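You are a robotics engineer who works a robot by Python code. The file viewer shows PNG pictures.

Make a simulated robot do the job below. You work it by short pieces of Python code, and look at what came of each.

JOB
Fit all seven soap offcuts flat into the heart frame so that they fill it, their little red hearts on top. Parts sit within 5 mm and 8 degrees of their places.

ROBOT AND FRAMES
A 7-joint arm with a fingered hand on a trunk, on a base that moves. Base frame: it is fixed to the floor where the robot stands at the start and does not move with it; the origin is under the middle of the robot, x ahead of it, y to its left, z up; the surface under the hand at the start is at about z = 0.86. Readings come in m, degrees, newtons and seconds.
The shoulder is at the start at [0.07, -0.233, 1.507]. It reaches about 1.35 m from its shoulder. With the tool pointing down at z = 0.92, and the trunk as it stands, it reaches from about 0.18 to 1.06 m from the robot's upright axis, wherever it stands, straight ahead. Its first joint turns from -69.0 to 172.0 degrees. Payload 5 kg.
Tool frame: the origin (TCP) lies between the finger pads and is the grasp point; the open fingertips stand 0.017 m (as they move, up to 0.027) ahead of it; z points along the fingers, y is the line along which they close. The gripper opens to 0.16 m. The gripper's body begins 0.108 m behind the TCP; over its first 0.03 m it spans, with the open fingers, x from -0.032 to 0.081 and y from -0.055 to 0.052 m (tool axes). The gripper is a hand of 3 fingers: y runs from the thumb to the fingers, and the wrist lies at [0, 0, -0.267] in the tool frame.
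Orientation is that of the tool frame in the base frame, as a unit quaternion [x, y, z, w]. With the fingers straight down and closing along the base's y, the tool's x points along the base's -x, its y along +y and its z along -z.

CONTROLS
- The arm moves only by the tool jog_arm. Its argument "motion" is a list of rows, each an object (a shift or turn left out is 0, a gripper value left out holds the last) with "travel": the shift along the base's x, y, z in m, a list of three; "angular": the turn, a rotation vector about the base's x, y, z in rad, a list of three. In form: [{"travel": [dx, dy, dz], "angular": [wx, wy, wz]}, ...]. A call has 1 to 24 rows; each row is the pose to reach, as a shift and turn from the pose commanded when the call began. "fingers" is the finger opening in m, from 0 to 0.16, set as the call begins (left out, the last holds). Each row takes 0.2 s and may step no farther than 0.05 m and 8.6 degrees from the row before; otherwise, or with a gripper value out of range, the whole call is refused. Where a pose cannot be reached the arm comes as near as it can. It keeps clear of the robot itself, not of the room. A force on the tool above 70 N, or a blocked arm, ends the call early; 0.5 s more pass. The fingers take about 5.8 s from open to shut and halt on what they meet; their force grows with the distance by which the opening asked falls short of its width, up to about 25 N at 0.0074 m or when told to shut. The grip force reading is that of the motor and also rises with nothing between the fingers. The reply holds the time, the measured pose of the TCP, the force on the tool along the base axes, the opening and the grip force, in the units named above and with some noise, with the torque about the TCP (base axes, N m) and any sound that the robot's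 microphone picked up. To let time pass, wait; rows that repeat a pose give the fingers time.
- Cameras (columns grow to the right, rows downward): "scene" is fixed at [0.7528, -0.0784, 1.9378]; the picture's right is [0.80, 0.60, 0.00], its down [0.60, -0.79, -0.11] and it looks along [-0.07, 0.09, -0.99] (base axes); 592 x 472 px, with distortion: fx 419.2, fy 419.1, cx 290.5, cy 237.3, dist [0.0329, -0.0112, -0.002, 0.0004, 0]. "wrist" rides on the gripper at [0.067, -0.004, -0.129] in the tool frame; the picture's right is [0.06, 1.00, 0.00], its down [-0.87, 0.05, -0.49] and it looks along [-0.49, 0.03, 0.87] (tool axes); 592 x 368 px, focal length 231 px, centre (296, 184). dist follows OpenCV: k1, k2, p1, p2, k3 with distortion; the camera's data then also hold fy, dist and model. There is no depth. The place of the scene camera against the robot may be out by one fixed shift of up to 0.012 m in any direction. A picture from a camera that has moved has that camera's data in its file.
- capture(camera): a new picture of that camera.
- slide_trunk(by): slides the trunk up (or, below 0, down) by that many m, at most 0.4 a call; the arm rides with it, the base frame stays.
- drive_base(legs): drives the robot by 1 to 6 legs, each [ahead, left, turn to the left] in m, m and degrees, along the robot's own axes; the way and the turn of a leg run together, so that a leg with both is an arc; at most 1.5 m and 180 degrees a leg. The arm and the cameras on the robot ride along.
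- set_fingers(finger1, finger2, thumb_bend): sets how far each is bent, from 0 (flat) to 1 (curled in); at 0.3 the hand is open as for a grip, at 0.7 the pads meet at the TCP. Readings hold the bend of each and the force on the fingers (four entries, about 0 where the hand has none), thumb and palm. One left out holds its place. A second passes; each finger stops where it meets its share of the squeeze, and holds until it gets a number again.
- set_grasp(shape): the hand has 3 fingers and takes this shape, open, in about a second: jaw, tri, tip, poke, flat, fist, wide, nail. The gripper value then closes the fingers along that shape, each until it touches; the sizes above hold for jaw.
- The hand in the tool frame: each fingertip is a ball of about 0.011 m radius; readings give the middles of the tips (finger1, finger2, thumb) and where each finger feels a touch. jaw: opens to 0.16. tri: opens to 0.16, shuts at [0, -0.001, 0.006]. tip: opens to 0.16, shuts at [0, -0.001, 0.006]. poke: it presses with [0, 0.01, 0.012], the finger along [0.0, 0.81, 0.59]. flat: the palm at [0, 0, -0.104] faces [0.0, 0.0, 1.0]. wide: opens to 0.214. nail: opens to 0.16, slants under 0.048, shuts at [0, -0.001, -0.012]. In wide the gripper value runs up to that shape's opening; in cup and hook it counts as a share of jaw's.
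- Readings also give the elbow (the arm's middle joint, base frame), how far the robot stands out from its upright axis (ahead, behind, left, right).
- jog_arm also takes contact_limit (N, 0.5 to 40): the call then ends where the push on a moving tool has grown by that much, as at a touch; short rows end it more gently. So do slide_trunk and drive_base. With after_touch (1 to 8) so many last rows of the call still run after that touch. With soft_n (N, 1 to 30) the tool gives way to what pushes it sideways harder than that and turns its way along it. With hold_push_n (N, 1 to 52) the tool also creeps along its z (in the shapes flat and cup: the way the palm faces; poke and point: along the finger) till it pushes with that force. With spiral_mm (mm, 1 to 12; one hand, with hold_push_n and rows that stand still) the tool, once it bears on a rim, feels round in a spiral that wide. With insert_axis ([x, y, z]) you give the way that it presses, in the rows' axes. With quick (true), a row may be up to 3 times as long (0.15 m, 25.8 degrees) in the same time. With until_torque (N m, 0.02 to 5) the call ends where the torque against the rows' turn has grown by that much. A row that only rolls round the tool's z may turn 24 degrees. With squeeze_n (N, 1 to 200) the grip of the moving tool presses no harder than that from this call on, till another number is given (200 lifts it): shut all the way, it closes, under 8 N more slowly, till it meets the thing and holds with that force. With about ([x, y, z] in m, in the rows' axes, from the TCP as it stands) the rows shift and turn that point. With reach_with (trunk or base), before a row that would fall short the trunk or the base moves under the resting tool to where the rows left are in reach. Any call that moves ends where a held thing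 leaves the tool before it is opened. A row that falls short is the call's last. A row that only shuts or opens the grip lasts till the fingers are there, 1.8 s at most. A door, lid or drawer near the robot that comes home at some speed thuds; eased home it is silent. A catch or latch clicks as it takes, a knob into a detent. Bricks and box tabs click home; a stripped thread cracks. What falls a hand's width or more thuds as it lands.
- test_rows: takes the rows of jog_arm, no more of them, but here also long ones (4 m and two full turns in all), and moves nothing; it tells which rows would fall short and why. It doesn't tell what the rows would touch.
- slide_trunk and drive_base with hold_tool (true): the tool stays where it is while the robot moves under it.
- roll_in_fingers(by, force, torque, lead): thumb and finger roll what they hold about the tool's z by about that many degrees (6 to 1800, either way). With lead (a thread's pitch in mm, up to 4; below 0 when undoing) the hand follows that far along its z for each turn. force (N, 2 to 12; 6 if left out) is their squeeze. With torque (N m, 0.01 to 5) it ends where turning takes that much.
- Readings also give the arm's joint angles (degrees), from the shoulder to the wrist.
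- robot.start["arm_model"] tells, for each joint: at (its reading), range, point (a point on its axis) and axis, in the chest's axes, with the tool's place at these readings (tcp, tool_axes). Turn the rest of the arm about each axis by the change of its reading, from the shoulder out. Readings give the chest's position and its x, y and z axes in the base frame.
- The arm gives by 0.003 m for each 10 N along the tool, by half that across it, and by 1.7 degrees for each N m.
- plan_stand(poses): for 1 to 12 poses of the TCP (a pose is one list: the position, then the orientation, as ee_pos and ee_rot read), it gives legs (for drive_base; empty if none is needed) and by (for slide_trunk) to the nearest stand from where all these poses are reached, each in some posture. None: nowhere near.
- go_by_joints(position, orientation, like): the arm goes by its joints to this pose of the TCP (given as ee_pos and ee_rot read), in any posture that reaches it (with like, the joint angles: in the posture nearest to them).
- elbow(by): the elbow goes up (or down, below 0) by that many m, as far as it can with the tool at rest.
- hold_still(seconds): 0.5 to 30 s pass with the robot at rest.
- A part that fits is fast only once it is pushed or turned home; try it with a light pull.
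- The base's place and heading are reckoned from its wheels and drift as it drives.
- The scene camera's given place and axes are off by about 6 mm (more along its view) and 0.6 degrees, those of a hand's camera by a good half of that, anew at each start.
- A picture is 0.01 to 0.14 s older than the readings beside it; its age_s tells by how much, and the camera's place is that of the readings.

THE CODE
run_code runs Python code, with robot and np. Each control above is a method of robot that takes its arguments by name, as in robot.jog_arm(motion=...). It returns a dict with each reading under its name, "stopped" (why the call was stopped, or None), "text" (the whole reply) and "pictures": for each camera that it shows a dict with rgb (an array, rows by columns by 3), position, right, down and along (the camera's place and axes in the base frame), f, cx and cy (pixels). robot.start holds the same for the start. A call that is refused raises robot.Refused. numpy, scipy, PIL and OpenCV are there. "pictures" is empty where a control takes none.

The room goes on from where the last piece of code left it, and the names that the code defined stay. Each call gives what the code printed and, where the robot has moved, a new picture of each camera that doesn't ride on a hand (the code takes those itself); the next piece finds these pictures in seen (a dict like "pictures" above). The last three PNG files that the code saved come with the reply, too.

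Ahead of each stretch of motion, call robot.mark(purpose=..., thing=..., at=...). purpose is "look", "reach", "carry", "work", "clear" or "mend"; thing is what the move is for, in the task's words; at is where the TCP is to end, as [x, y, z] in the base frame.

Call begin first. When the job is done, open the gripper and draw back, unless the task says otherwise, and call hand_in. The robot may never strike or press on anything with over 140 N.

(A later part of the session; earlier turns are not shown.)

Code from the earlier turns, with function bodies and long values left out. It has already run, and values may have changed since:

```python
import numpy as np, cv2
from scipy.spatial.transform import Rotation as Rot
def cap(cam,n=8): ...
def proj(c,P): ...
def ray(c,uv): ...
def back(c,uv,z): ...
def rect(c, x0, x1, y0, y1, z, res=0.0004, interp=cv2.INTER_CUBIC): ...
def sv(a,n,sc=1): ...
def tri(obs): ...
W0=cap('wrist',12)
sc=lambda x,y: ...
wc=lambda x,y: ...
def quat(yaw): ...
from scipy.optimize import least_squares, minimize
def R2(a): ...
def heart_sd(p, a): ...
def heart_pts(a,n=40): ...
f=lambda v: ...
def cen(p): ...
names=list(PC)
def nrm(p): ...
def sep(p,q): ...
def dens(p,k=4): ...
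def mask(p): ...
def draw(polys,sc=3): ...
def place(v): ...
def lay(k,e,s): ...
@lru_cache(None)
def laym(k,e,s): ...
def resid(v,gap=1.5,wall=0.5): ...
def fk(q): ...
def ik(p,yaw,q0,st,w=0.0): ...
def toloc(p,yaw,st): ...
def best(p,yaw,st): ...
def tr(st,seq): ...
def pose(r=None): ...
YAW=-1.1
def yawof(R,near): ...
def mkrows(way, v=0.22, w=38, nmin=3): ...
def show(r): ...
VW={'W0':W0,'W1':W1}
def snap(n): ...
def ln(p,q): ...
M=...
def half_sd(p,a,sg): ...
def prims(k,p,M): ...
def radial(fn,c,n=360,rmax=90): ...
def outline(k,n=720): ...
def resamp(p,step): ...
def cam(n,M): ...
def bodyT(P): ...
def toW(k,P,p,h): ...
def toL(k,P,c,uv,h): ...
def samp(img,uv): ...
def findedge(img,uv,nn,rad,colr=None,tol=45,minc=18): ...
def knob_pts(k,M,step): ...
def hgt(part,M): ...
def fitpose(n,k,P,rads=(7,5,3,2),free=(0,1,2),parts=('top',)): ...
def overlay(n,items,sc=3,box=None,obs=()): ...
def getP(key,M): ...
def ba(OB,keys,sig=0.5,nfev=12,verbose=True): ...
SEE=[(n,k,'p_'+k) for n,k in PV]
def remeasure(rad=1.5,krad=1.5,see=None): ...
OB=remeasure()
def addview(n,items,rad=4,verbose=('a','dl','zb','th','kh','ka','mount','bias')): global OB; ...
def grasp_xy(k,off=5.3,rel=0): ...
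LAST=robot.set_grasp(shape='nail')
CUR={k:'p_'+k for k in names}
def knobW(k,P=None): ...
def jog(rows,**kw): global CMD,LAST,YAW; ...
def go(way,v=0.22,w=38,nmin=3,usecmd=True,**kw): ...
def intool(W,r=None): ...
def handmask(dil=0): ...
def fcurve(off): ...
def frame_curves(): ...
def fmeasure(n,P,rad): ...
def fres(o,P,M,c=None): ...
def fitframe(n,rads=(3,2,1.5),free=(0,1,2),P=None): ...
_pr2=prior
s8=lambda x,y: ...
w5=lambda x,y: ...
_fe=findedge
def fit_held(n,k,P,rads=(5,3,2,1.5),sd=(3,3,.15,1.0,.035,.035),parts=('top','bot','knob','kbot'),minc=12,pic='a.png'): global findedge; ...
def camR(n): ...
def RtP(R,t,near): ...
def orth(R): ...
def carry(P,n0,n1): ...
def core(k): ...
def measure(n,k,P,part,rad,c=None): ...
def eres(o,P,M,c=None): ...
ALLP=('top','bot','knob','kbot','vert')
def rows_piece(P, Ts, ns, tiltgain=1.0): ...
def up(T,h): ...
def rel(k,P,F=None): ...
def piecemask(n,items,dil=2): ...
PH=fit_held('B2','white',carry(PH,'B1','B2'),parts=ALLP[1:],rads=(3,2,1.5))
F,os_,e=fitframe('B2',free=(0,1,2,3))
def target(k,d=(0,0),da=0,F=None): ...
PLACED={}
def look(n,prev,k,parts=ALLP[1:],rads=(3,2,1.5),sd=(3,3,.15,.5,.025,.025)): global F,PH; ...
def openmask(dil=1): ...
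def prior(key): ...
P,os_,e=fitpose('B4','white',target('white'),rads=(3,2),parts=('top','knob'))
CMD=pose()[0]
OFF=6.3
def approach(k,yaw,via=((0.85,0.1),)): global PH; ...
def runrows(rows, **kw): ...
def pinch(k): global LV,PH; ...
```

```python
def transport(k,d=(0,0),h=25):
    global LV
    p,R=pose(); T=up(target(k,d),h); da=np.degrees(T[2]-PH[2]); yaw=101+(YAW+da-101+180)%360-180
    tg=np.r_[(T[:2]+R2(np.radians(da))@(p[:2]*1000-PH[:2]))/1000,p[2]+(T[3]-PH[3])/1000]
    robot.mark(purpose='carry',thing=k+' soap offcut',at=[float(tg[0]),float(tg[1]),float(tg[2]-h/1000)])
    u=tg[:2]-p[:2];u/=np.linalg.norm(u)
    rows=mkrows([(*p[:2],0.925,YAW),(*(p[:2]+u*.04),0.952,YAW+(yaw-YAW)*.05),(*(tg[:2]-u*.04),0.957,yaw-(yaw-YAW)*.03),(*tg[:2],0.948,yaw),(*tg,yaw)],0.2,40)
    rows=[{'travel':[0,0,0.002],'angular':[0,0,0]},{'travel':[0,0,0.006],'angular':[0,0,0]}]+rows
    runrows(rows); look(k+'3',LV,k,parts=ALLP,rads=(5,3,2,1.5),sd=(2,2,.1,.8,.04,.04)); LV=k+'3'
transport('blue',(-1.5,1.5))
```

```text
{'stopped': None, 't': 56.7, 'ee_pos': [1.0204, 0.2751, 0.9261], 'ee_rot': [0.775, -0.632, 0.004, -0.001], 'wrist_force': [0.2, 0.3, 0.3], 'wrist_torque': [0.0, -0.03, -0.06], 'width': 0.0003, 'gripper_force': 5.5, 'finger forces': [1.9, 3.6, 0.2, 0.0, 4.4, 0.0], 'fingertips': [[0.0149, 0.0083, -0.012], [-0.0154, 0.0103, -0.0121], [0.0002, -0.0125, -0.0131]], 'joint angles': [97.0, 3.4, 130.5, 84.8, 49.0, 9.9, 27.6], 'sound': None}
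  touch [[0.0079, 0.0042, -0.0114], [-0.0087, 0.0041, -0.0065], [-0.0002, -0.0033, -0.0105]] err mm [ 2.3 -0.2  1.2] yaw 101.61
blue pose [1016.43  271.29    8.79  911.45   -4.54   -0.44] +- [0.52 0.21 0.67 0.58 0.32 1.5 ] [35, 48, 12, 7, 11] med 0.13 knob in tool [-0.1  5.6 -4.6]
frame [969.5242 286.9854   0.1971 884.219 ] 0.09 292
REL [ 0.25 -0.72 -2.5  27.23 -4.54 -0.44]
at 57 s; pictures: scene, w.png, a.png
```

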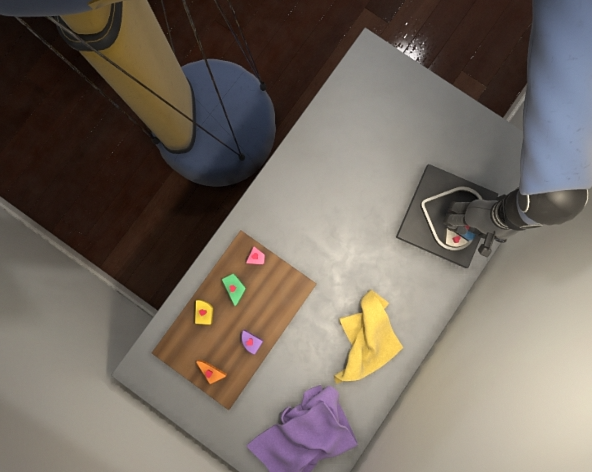

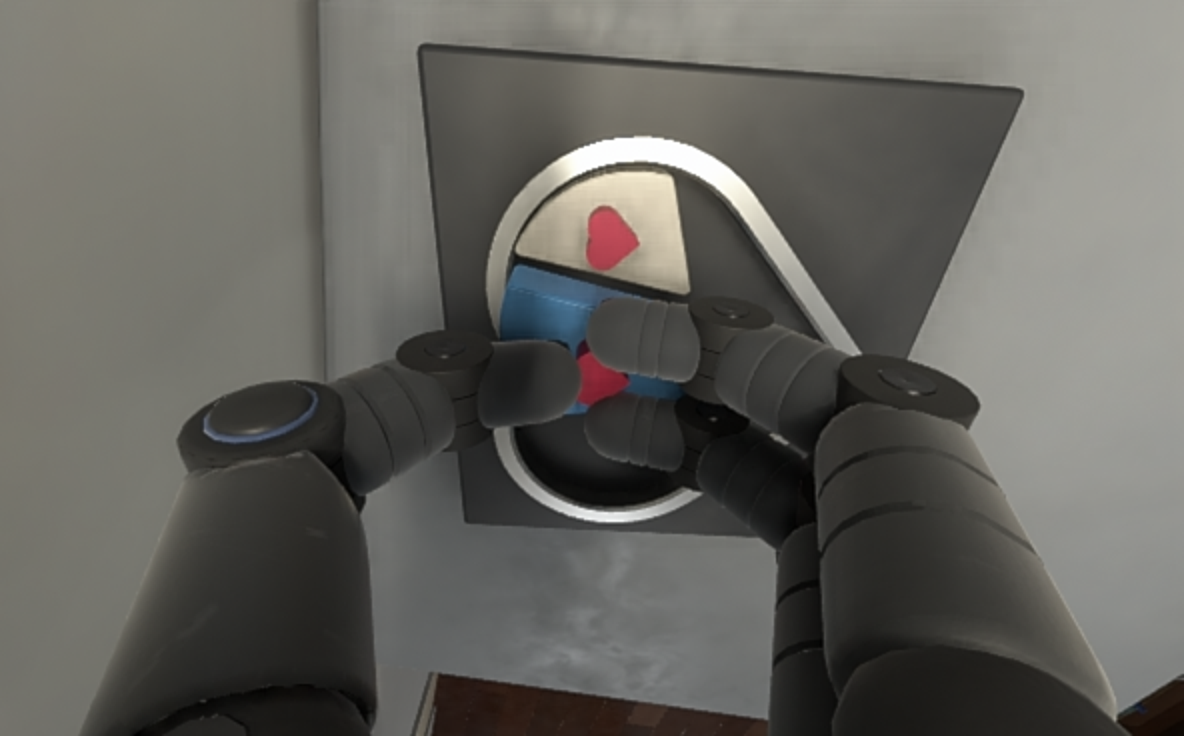

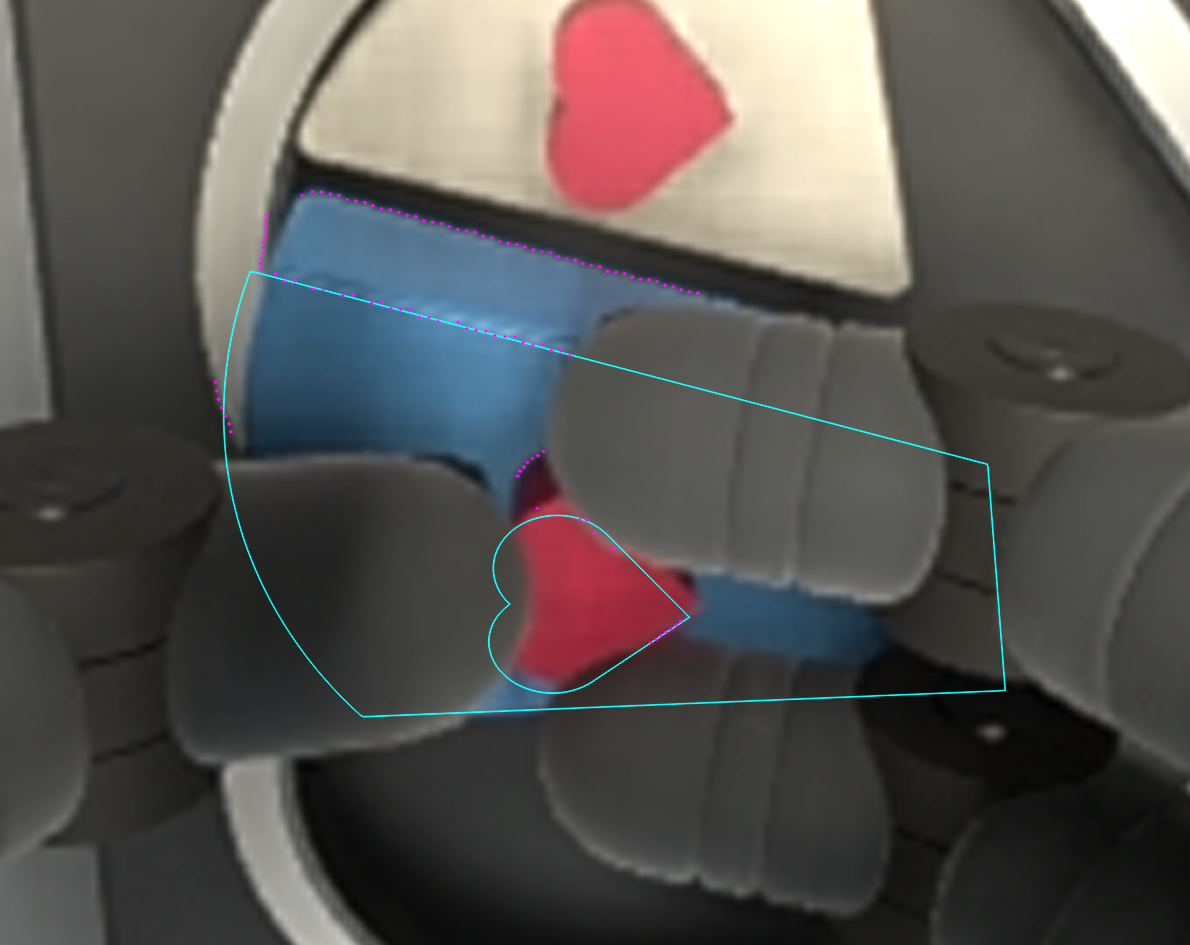

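```python
HUE={'blue':(70,130,180),'orange':(225,135,65),'yellow':(225,200,65),'green':(90,200,120),'purple':(165,120,205),'pink':(240,120,165),'red':(200,50,75),'white':(220,205,175)}
def chroma(x): x=np.asarray(x,float); return np.stack([(x[...,0]-x[...,1])/2**.5,(x[...,0]+x[...,1]-2*x[...,2])/6**.5],-1)
def ced(name,minc=7):
    u=chroma(HUE[name]); sat=np.linalg.norm(u)/np.mean(HUE[name]); u/=np.linalg.norm(u)
    def fe(img,uv,nn,rad,colr=None,tol=0):
        t=np.arange(-rad-3,rad+3.01,.25); pr=samp(img,uv[:,None]+nn[:,None]*t[None,:,None]); ch=chroma(pr); nr=np.linalg.norm(ch,axis=2)+1e-6
        isp=((ch@u)/nr>0.96)&(nr/(pr.mean(2)+1)>sat*.5)
        ft=np.concatenate([ch,pr.mean(2,keepdims=True)*.25],2); gr=np.linalg.norm(np.roll(ft,-3,1)-np.roll(ft,3,1),axis=2)
        sc=gr*(np.abs(t)<=rad)*np.roll(isp,7,1)*~np.roll(isp,-8,1)
        j=sc.argmax(1); i=np.arange(len(uv)); ok=(sc[i,j]>minc)&(np.abs(t[j])<rad)
        jj=np.clip(j[:,None]+np.arange(-5,6),0,len(t)-1); w=np.maximum(gr[i[:,None],jj]-.5*gr[i,j][:,None],0)+1e-9
        return uv+nn*((w*t[jj]).sum(1)/w.sum(1))[:,None],ok,None
    return fe
def cmeasure(n,k,P,pt,rad,c):
    global findedge
    try:
        findedge=ced('red' if pt[0]=='k' else k); o=measure(n,k,P,pt,rad,c)
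        if pt not in('top','knob'): return o
        findedge=lambda img,uv,nn,rad,colr=None,tol=45:_fe(img,uv,nn,rad,None,minc=22); o2=measure(n,k,P,pt,min(rad,2),c)
    finally: findedge=_fe
    def side(o):
        if len(o['uv'])==0: return np.zeros(0)
        p=toL(k,P,c,o['uv'],hgt(pt,M)); return ((proj(c,toW(k,P,p,hgt('bot' if pt=='top' else 'kbot',M)))-o['uv'])*o['nn']).sum(1)
    a_=side(o)<0.3; b_=(side(o2)>3)&(rad<2.5)
    for f in('uv','nn','lab'): o[f]=np.concatenate([o[f][a_],o2[f][b_][::2]])
    return o
def fit_held(n,k,P,rads=(5,3,2,1.5),sd=(3,3,.15,1.0,.035,.035),parts=ALLP,pic='a.png'):
    P0=np.array(P,float);P=P0.copy(); c=cam(n,M); kt=lambda x:toW(k,x,M['k_'+k][None,:2],25.)[0]*1000; k0=kt(P0)
    for rad in rads:
        os_=[cmeasure(n,k,P,pt,rad,c) for pt in parts]
        def f(x):
            e=np.concatenate([eres(o,x,M,c) for o in os_]); s=.3 if rad<2.5 else .8; d=x-P0; d[[0,1,3]]=kt(x)-k0
            return np.r_[np.sign(e)*np.sqrt(s**2*np.log1p((e/s)**2))/.6,d/np.array(sd)]
        r=least_squares(f,P,x_scale=np.array([1,1,.03,1,.03,.03])); P=r.x
    s=np.sqrt(np.diag(np.linalg.inv(r.jac.T@r.jac))); D=np.array([1,1,57.3,1,57.3,57.3])
    print(k,'pose',(P*D).round(2),'+-',(s*D).round(2),[len(o['uv']) for o in os_],'med',round(np.median(np.abs(r.fun))*.6,2),'knob in tool',intool(knobW(k,P)[0],VW[n]['read']).round(1))
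    if pic: sv(overlay(n,[(k,P)],7,(215,385,105,240),os_)*1.25,pic)
    return P
P=fit_held('blue2','blue',[752.3,-156.96,1.207,869.5,0,0],sd=(3,3,.1,.5,.005,.005),pic='b.png')
PH=fit_held('blue3','blue',carry(P,'blue2','blue3'),sd=(2,2,.1,.8,.05,.05)); print(rel('blue',PH,F))
```

```text
blue pose [ 752.31 -156.93   69.23  869.67    0.13    0.2 ] +- [0.14 0.18 0.4  0.34 0.27 0.24] [32, 39, 7, 4, 11] med 0.08 knob in tool [-0.4  5.7 -3.1]
blue pose [1015.46  271.86    8.53  910.96    0.75   -1.74] +- [0.42 0.24 0.67 0.53 1.05 1.19] [24, 33, 13, 2, 10] med 0.12 knob in tool [ 0.8  7.3 -4.2]
[-0.6   0.04 -2.76 26.74  0.75 -1.74]
at 57 s; pictures: b.png, a.png
```

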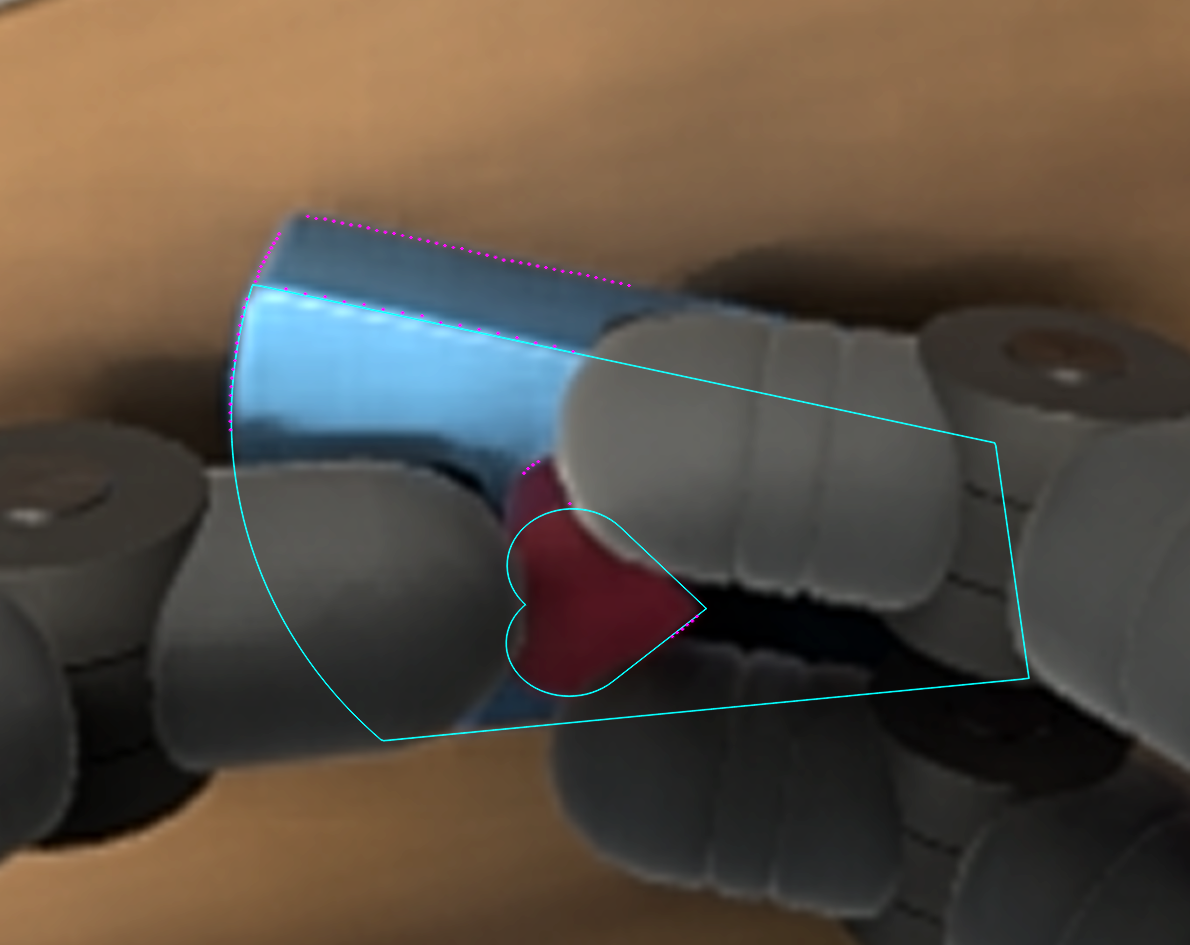

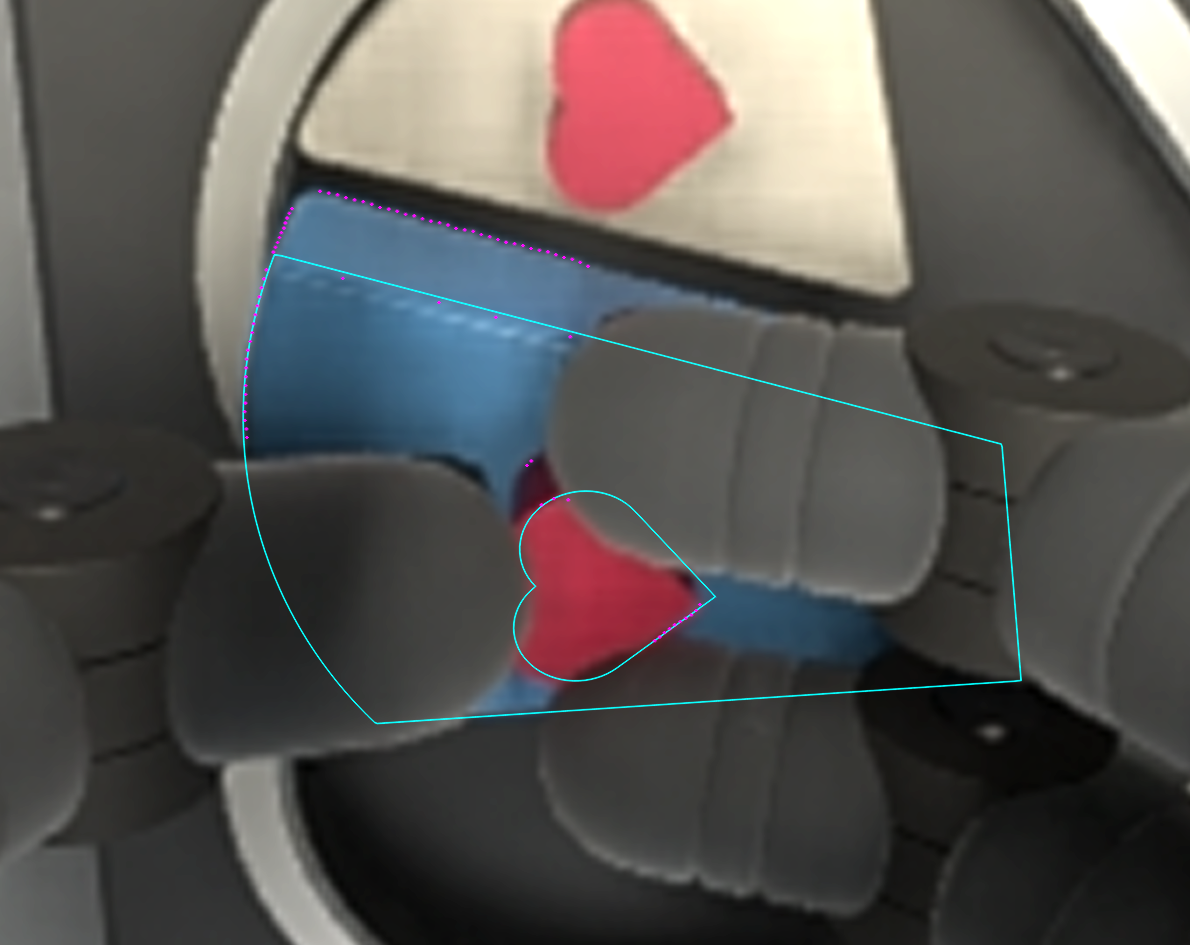

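```python
_rem=remeasure
def remeasure(rad=1.5,krad=1.5,see=None):
    out=[]
    for it in (see or SEE):
        n,k,key=it
        if k in('frame','white') or n[0] in 'SWA': out+=_rem(rad,krad,[it]); continue
        for pt in (('top','knob','bot','kbot') if key[0]=='p' else ('top','knob','kbot')):
            o=cmeasure(n,k,getP(key,M),pt,rad,cam(n,M)); o['key']=key
            if len(o['uv'])>3: out.append(o)
    return out
addview('blue0',[(k,'p_'+k) for k in ('blue','purple','pink','green')],rad=3,verbose=['a','dl','th','mount','bias']+['k_'+k for k in names])
import shutil; shutil.copy('a.png','c.png')
def setz(k,P,n,z=-2.2):
    P=P.copy(); P[3]+=intool(knobW(k,P)[0],VW[n]['read'])[2]-z; return P
P=fit_held('blue2','blue',[752.3,-156.96,1.207,869.5,0,0],sd=(3,3,.1,.5,.005,.005),pic=None)
PH=fit_held('blue3','blue',setz('blue',carry(P,'blue2','blue3'),'blue3'),sd=(2,2,.1,.3,.05,.05)); F,_,_=fitframe('blue3',free=(0,1,2,3)); print(rel('blue',PH,F))
Pw,os_,e=fitpose('blue3','white',target('white',F=F),rads=(3,2),parts=('top','knob')); print(rel('white',Pw,F))
```

```text
cost 191.76784017414758 n 4805 med px 0.0799007590632573
cost 200.36897579639228 n 4948 med px 0.08224365042862722
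  a [87.684] +- [0.24]
  dl [0.672] +- [0.07]
  th [19.266] +- [0.08]
  mount [ 1.38  -1.361  1.116  0.078  0.013  0.257] +- [0.31 0.43 0.61 0.06 0.06 0.07]
  bias [0.13  0.116] +- [0.03 0.03]
  p_pink [640.63  -83.778   2.922] +- [0.4  0.43 0.01]
  p_green [ 642.307 -178.913    4.048] +- [0.33 0.34 0.  ]
  p_blue [ 752.697 -157.078    1.207] +- [0.4  0.38 0.  ]
  p_purple [ 755.13  -262.213   -3.263] +- [0.37 0.33 0.  ]
  k_pink [-34.123   2.454  -0.02 ] +- [0.23 0.26 0.04]
  k_green [-0.65  23.71  -0.008] +- [0.09 0.13 0.01]
  k_blue [ 41.77  -22.101   0.031] +- [0.19 0.13 0.02]
  k_yellow [46.423 19.516  0.006] +- [0.17 0.13 0.01]
  k_purple [37.276 55.086  0.   ] +- [0.14 0.18 0.01]
  k_white [ 38.516 -54.574   0.003] +- [0.16 0.17 0.01]
  k_orange [ -6.456 -36.712  -0.   ] +- [0.12 0.16 0.01]
  v_blue0 [-0.603  0.069 -0.276  0.09  -0.002  0.051] +- [0.35 0.35 0.31 0.07 0.07 0.06]
blue pose [ 752.36 -156.94   68.98  869.7     0.12    0.18] +- [0.15 0.18 0.4  0.39 0.27 0.24] [31, 39, 6, 4, 11] med 0.09 knob in tool [-0.7  5.3 -3.1]
blue pose [1016.61  272.23    7.1   909.33   -1.47   -4.62] +- [0.36 0.21 0.61 0.25 0.56 0.95] [22, 34, 14, 5, 12] med 0.12 knob in tool [-0.6  6.5 -2.3]
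[ 0.54  0.17 -4.18 25.29 -1.47 -4.62]
[ 0.85 -0.62 -0.7   0.    0.    0.  ]
at 57 s; pictures: c.png, a.png
```

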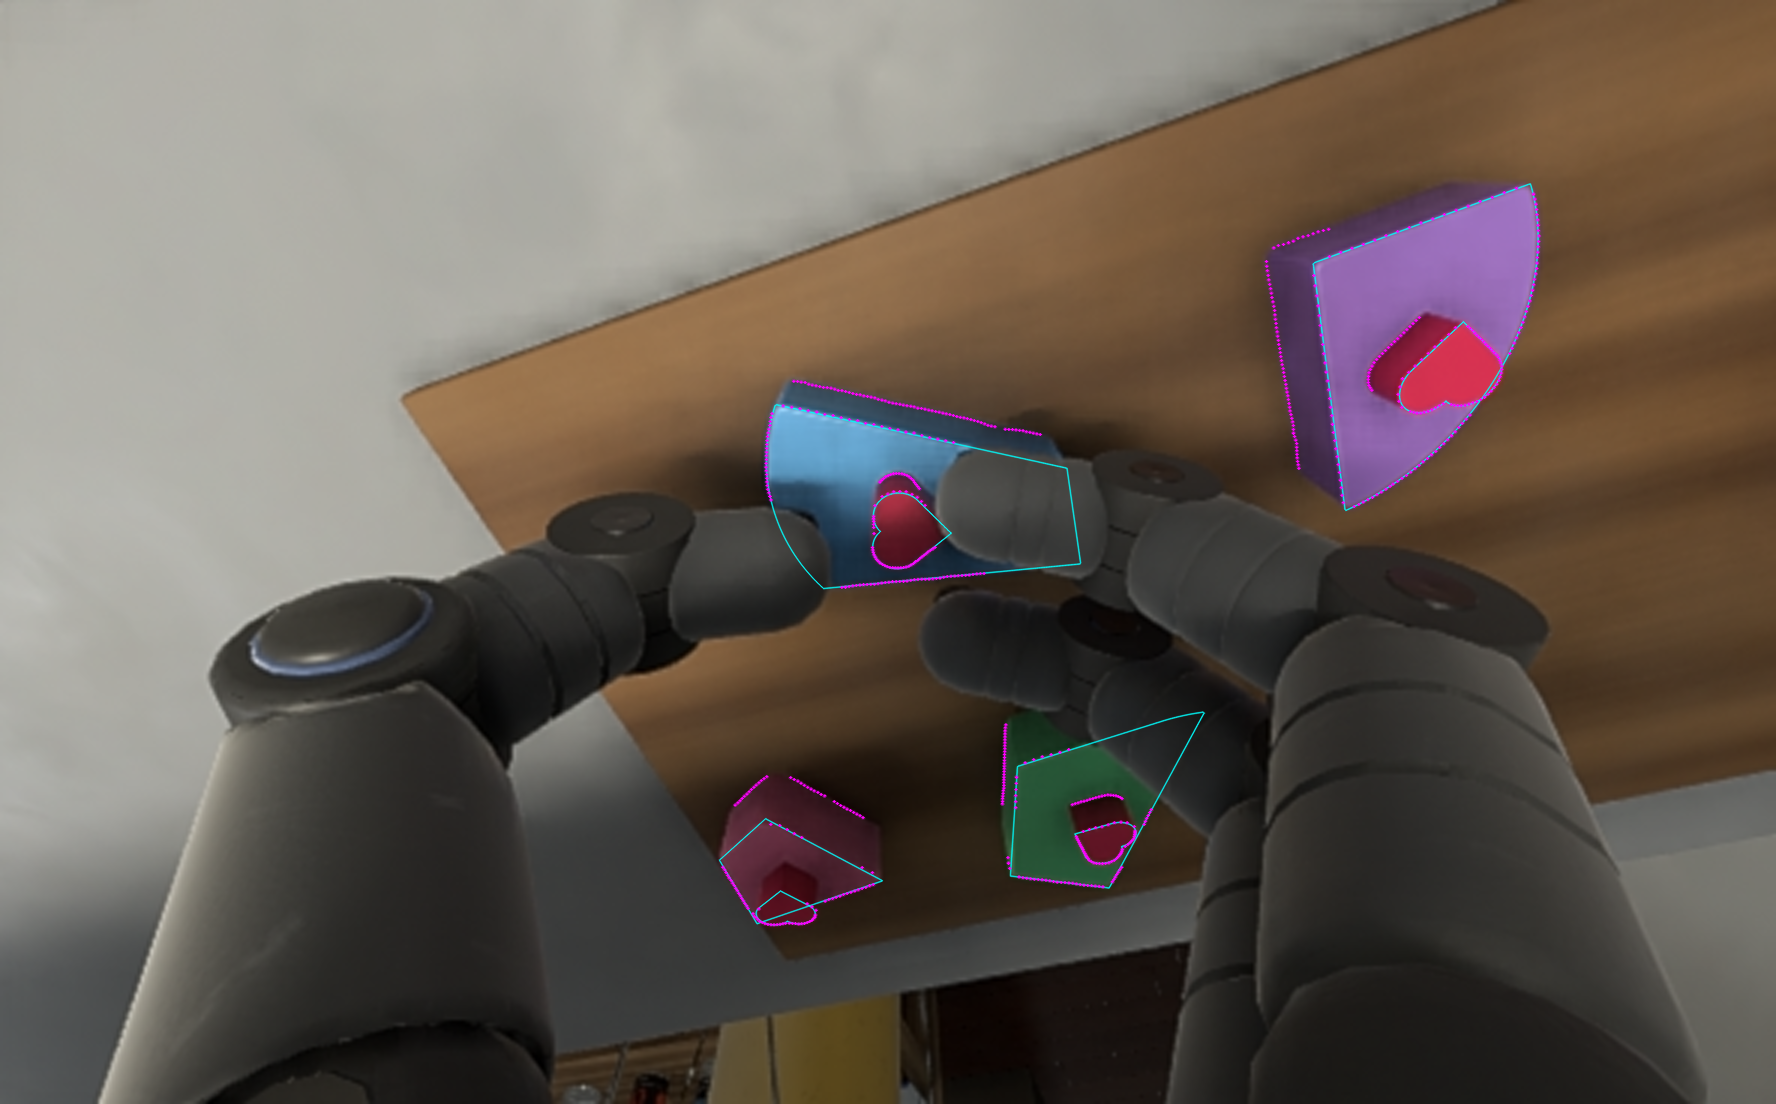

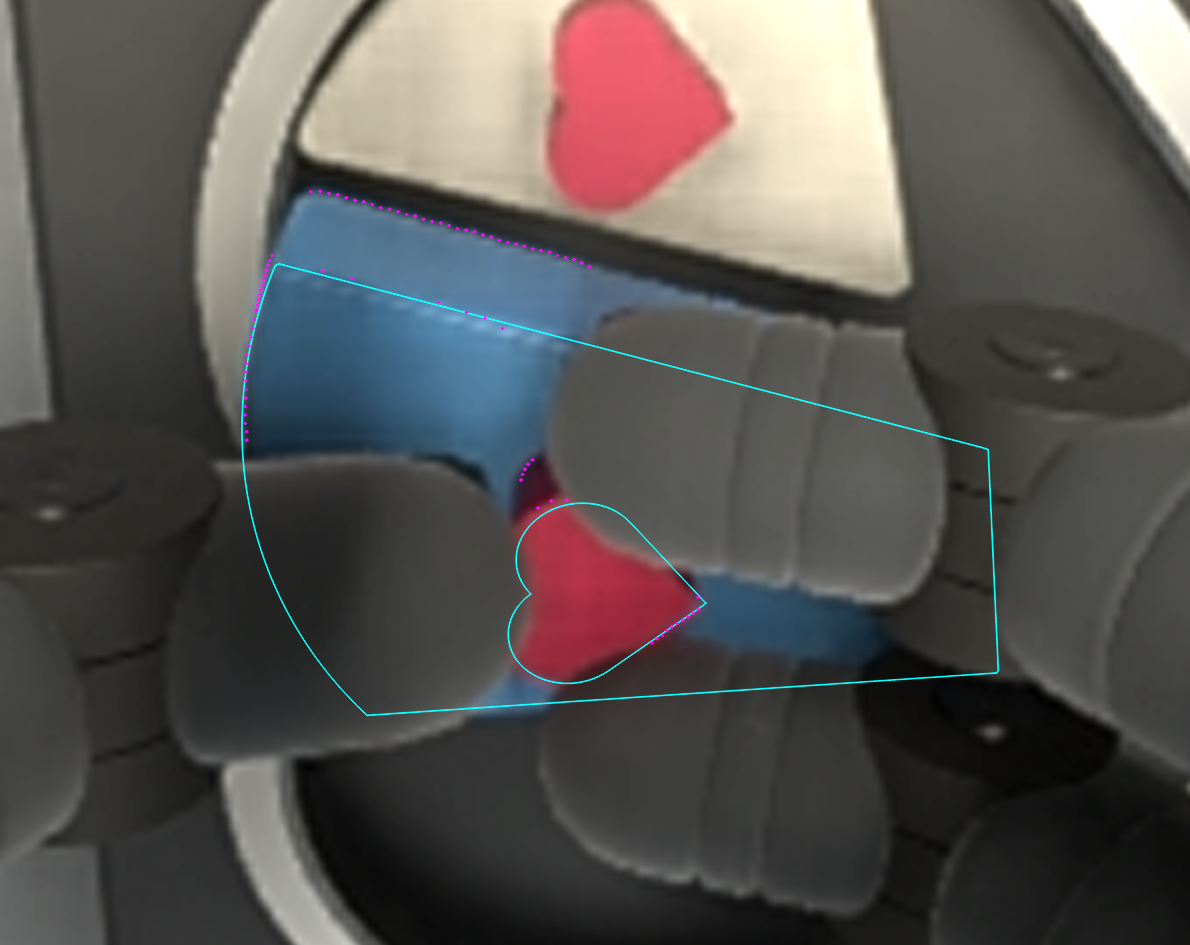

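```python
VW['blue3']['mask']=handmask(0); VW['blue3']['mask'][202:211,282:291]=0
PH=fit_held('blue3','blue',setz('blue',carry(P,'blue2','blue3'),'blue3',-2.8),sd=(2,2,.1,.3,.05,.05),pic='b.png'); print(rel('blue',PH,F))
T=target('blue',(-2,2),0,F)
jog(rows_piece(PH,[up(T,22),up(T,6)],[3,4]))
look('blue4','blue3','blue',parts=ALLP,sd=(1,1,.03,.3,.015,.015))
```

```text
blue pose [1015.73  272.07    7.99  909.82   -1.16   -2.27] +- [0.38 0.2  0.62 0.25 0.48 0.98] [34, 33, 19, 3, 11] med 0.14 knob in tool [-0.3  6.6 -2.9]
[-0.35  0.19 -3.28 25.78 -1.16 -2.27]
{'stopped': None, 't': 58.6, 'ee_pos': [1.0164, 0.2756, 0.9035], 'ee_rot': [0.791, -0.612, -0.022, 0.005], 'wrist_force': [-0.6, -0.2, -0.5], 'wrist_torque': [0.02, -0.01, -0.01], 'width': 0.0003, 'gripper_force': 6.0, 'finger forces': [1.8, 3.5, 0.1, 0.0, 4.5, 0.1], 'fingertips': [[0.0149, 0.0083, -0.012], [-0.0154, 0.0103, -0.0121], [0.0002, -0.0125, -0.0131]], 'joint angles': [93.8, 4.2, 128.6, 81.0, 54.1, 10.2, 27.5], 'sound': None}
  touch [[0.0079, 0.0042, -0.0109], [-0.009, 0.0037, -0.0077], [0.0, -0.004, -0.0111]] err mm [-0.2 -1.1 -1.5] yaw 104.57
blue pose [1012.76  273.82   11.08  887.74    0.24    0.34] +- [0.27 0.46 0.61 0.25 0.82 0.66] [24, 0, 14, 4, 11] med 0.11 knob in tool [-1.   4.8 -3.3]
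frame [969.0477 286.9868   0.1976 883.9766] 0.11 335
REL [-2.4   2.37 -0.24  3.77  0.24  0.34]
at 59 s; pictures: scene, b.png, w.png, a.png
```

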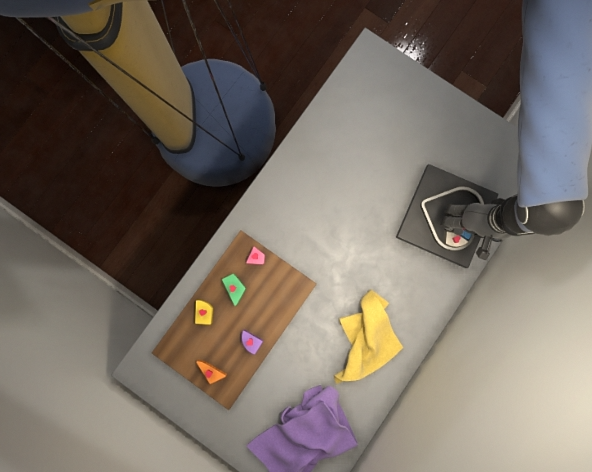

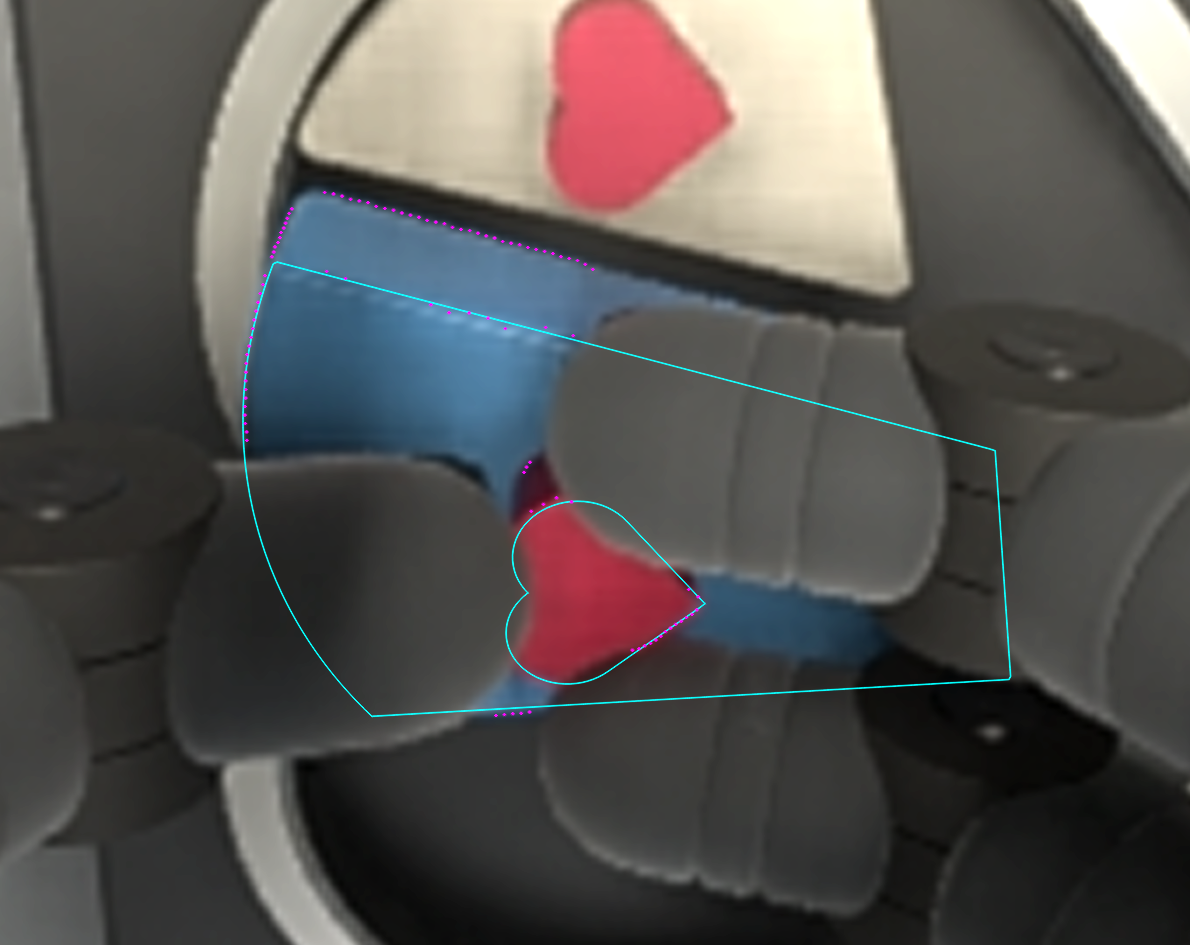

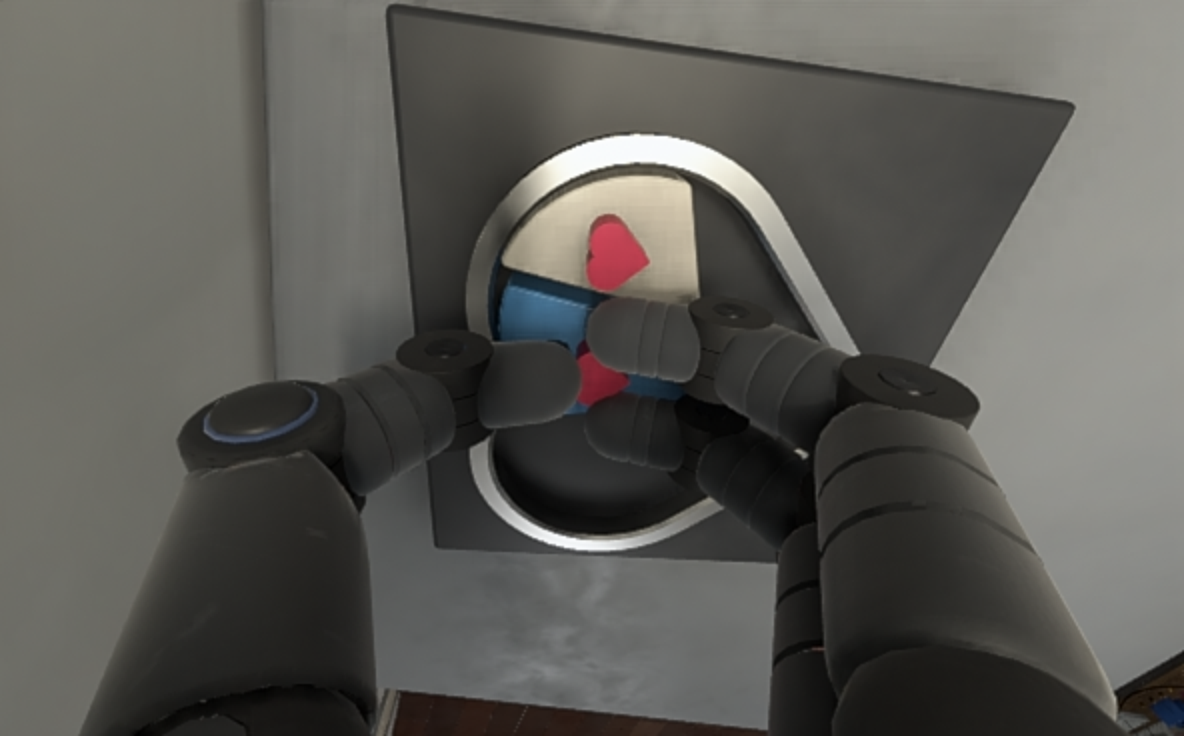

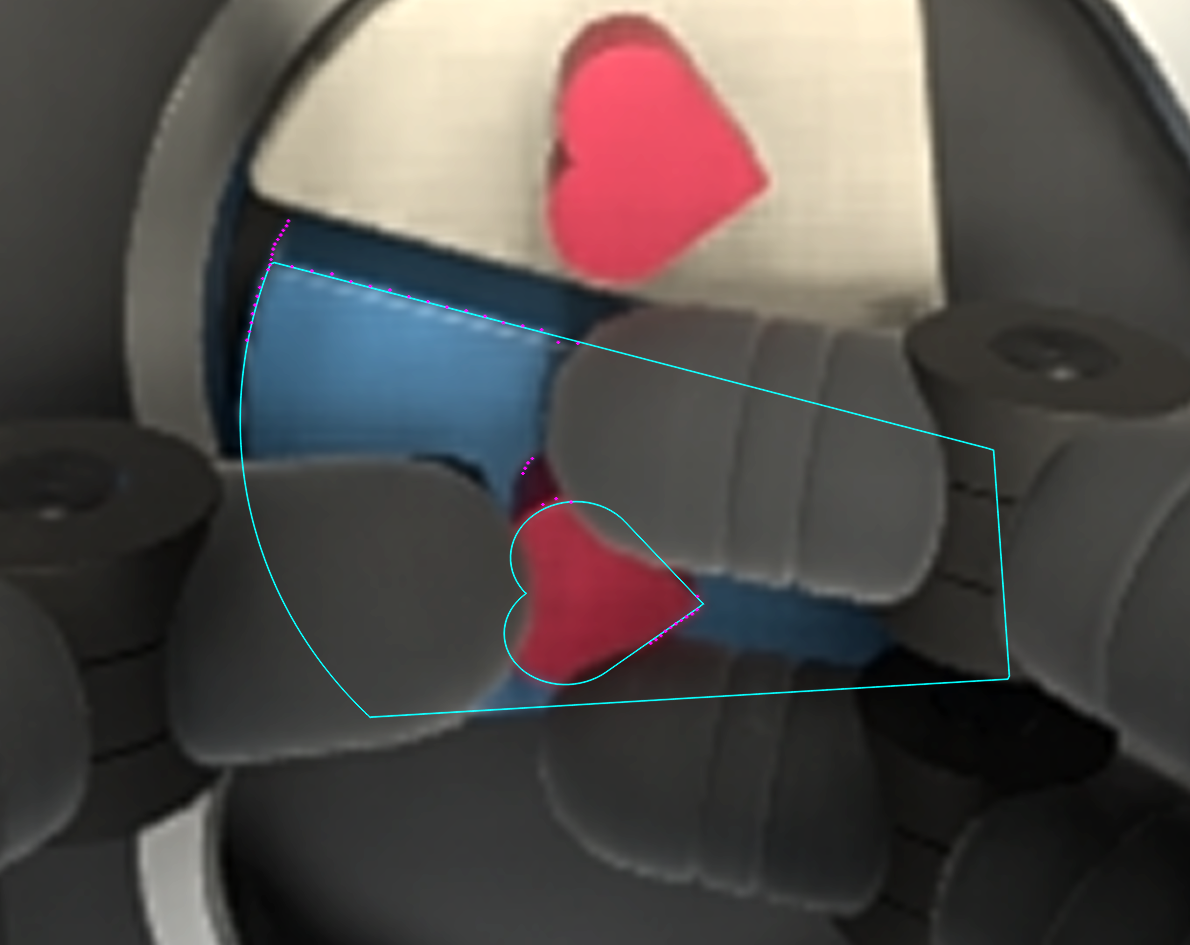

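```python
offs=[]
for n,c in VW.items():
    if 'read' in c:
        Rc=np.stack([c['right'],c['down'],c['along']],1); offs.append((np.array(c['read']['ee_pos'])-c['position'])@Rc)
offs=np.array(offs); print(offs.std(0)*1000, np.median(offs,0)*1000)
c=W0; TC=(np.array(robot.start['ee_pos'])-c['position'])@np.stack([c['right'],c['down'],c['along']],1); print(TC*1000); print((offs*1000).round(1).tolist())
TC=np.median(offs,0)
_snap=snap
def snap(n):
    global LAST
    c=_snap(n); p=c['position']+np.stack([c['right'],c['down'],c['along']],1)@TC
    LAST=dict(LAST); LAST['ee_pos']=list(p); c['read']['ee_pos']=list(p); return c
def seat(k,d,da=0,n=4):
    global LV
    T=target(k,d,da,F)
    jog(rows_piece(PH,[up(T,1.5),up(T,-2.5)],[n,4],0),contact_limit=2.5)
    look(k+'5',LV,k,parts=('top','knob','kbot','vert'),sd=(1,1,.03,.3,.015,.015)); LV=k+'5'
LV='blue4'; seat('blue',(0.9,-1.5))
```

```text
[0.6415 0.9328 0.8653] [ -0.3693  -5.5664 144.8131]
[ -0.2683  -3.8069 145.4847]
[[-0.5, -3.4, 145.2], [-0.6, -3.5, 145.1], [-0.3, -6.5, 142.5], [-1.3, -5.8, 145.1], [-0.4, -6.1, 143.9], [-0.0, -6.0, 143.7], [-0.8, -5.6, 144.2], [-0.2, -5.7, 144.9], [0.4, -4.8, 144.4], [0.0, -7.2, 144.3], [0.0, -6.3, 143.9], [0.1, -6.2, 143.8], [-0.8, -5.6, 144.1], [-0.3, -5.0, 144.8], [-1.4, -4.7, 144.5], [-0.5, -5.5, 145.1], [-0.4, -4.7, 145.6], [-1.9, -5.4, 145.0], [-0.3, -4.0, 144.9], [0.9, -6.4, 145.1], [-0.5, -4.6, 144.8], [-1.6, -5.2, 146.6], [0.1, -5.9, 146.4]]
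{'stopped': "stopped in row 5: the force on the tool changed by as much as was asked; the commanded pose now lies on the row's line, as far along as the tool got", 't': 60.1, 'ee_pos': [1.0199, 0.2731, 0.903], 'ee_rot': [0.793, -0.609, -0.022, 0.006], 'wrist_force': [-2.4, 1.4, -0.2], 'wrist_torque': [-0.05, -0.02, -0.05], 'width': 0.0011, 'gripper_force': 6.3, 'finger forces': [4.0, 3.2, 0.1, 0.1, 4.9, 0.1], 'fingertips': [[0.0149, 0.0083, -0.012], [-0.0154, 0.0103, -0.0121], [0.0002, -0.0125, -0.0131]], 'joint angles': [93.5, 4.6, 128.4, 80.3, 54.3, 10.4, 27.3], 'sound': None}
  touch [[0.0141, 0.0052, -0.0108], [-0.0093, 0.0045, -0.0081], [0.0004, -0.0049, -0.0108]] err mm [0. 0. 0.] yaw 104.98
blue pose [1016.48  270.5    11.51  884.14    0.17    0.21] +- [0.29 0.46 0.62 0.27 0.83 0.74] [35, 13, 3, 5] med 0.18 knob in tool [-1.6  5.2 -1.9]
frame [969.5323 286.2813   0.1949 881.5422] 0.1 305
REL [ 0.33 -0.71  0.34  2.6   0.17  0.21]
at 60 s; pictures: scene, w.png, a.png
```

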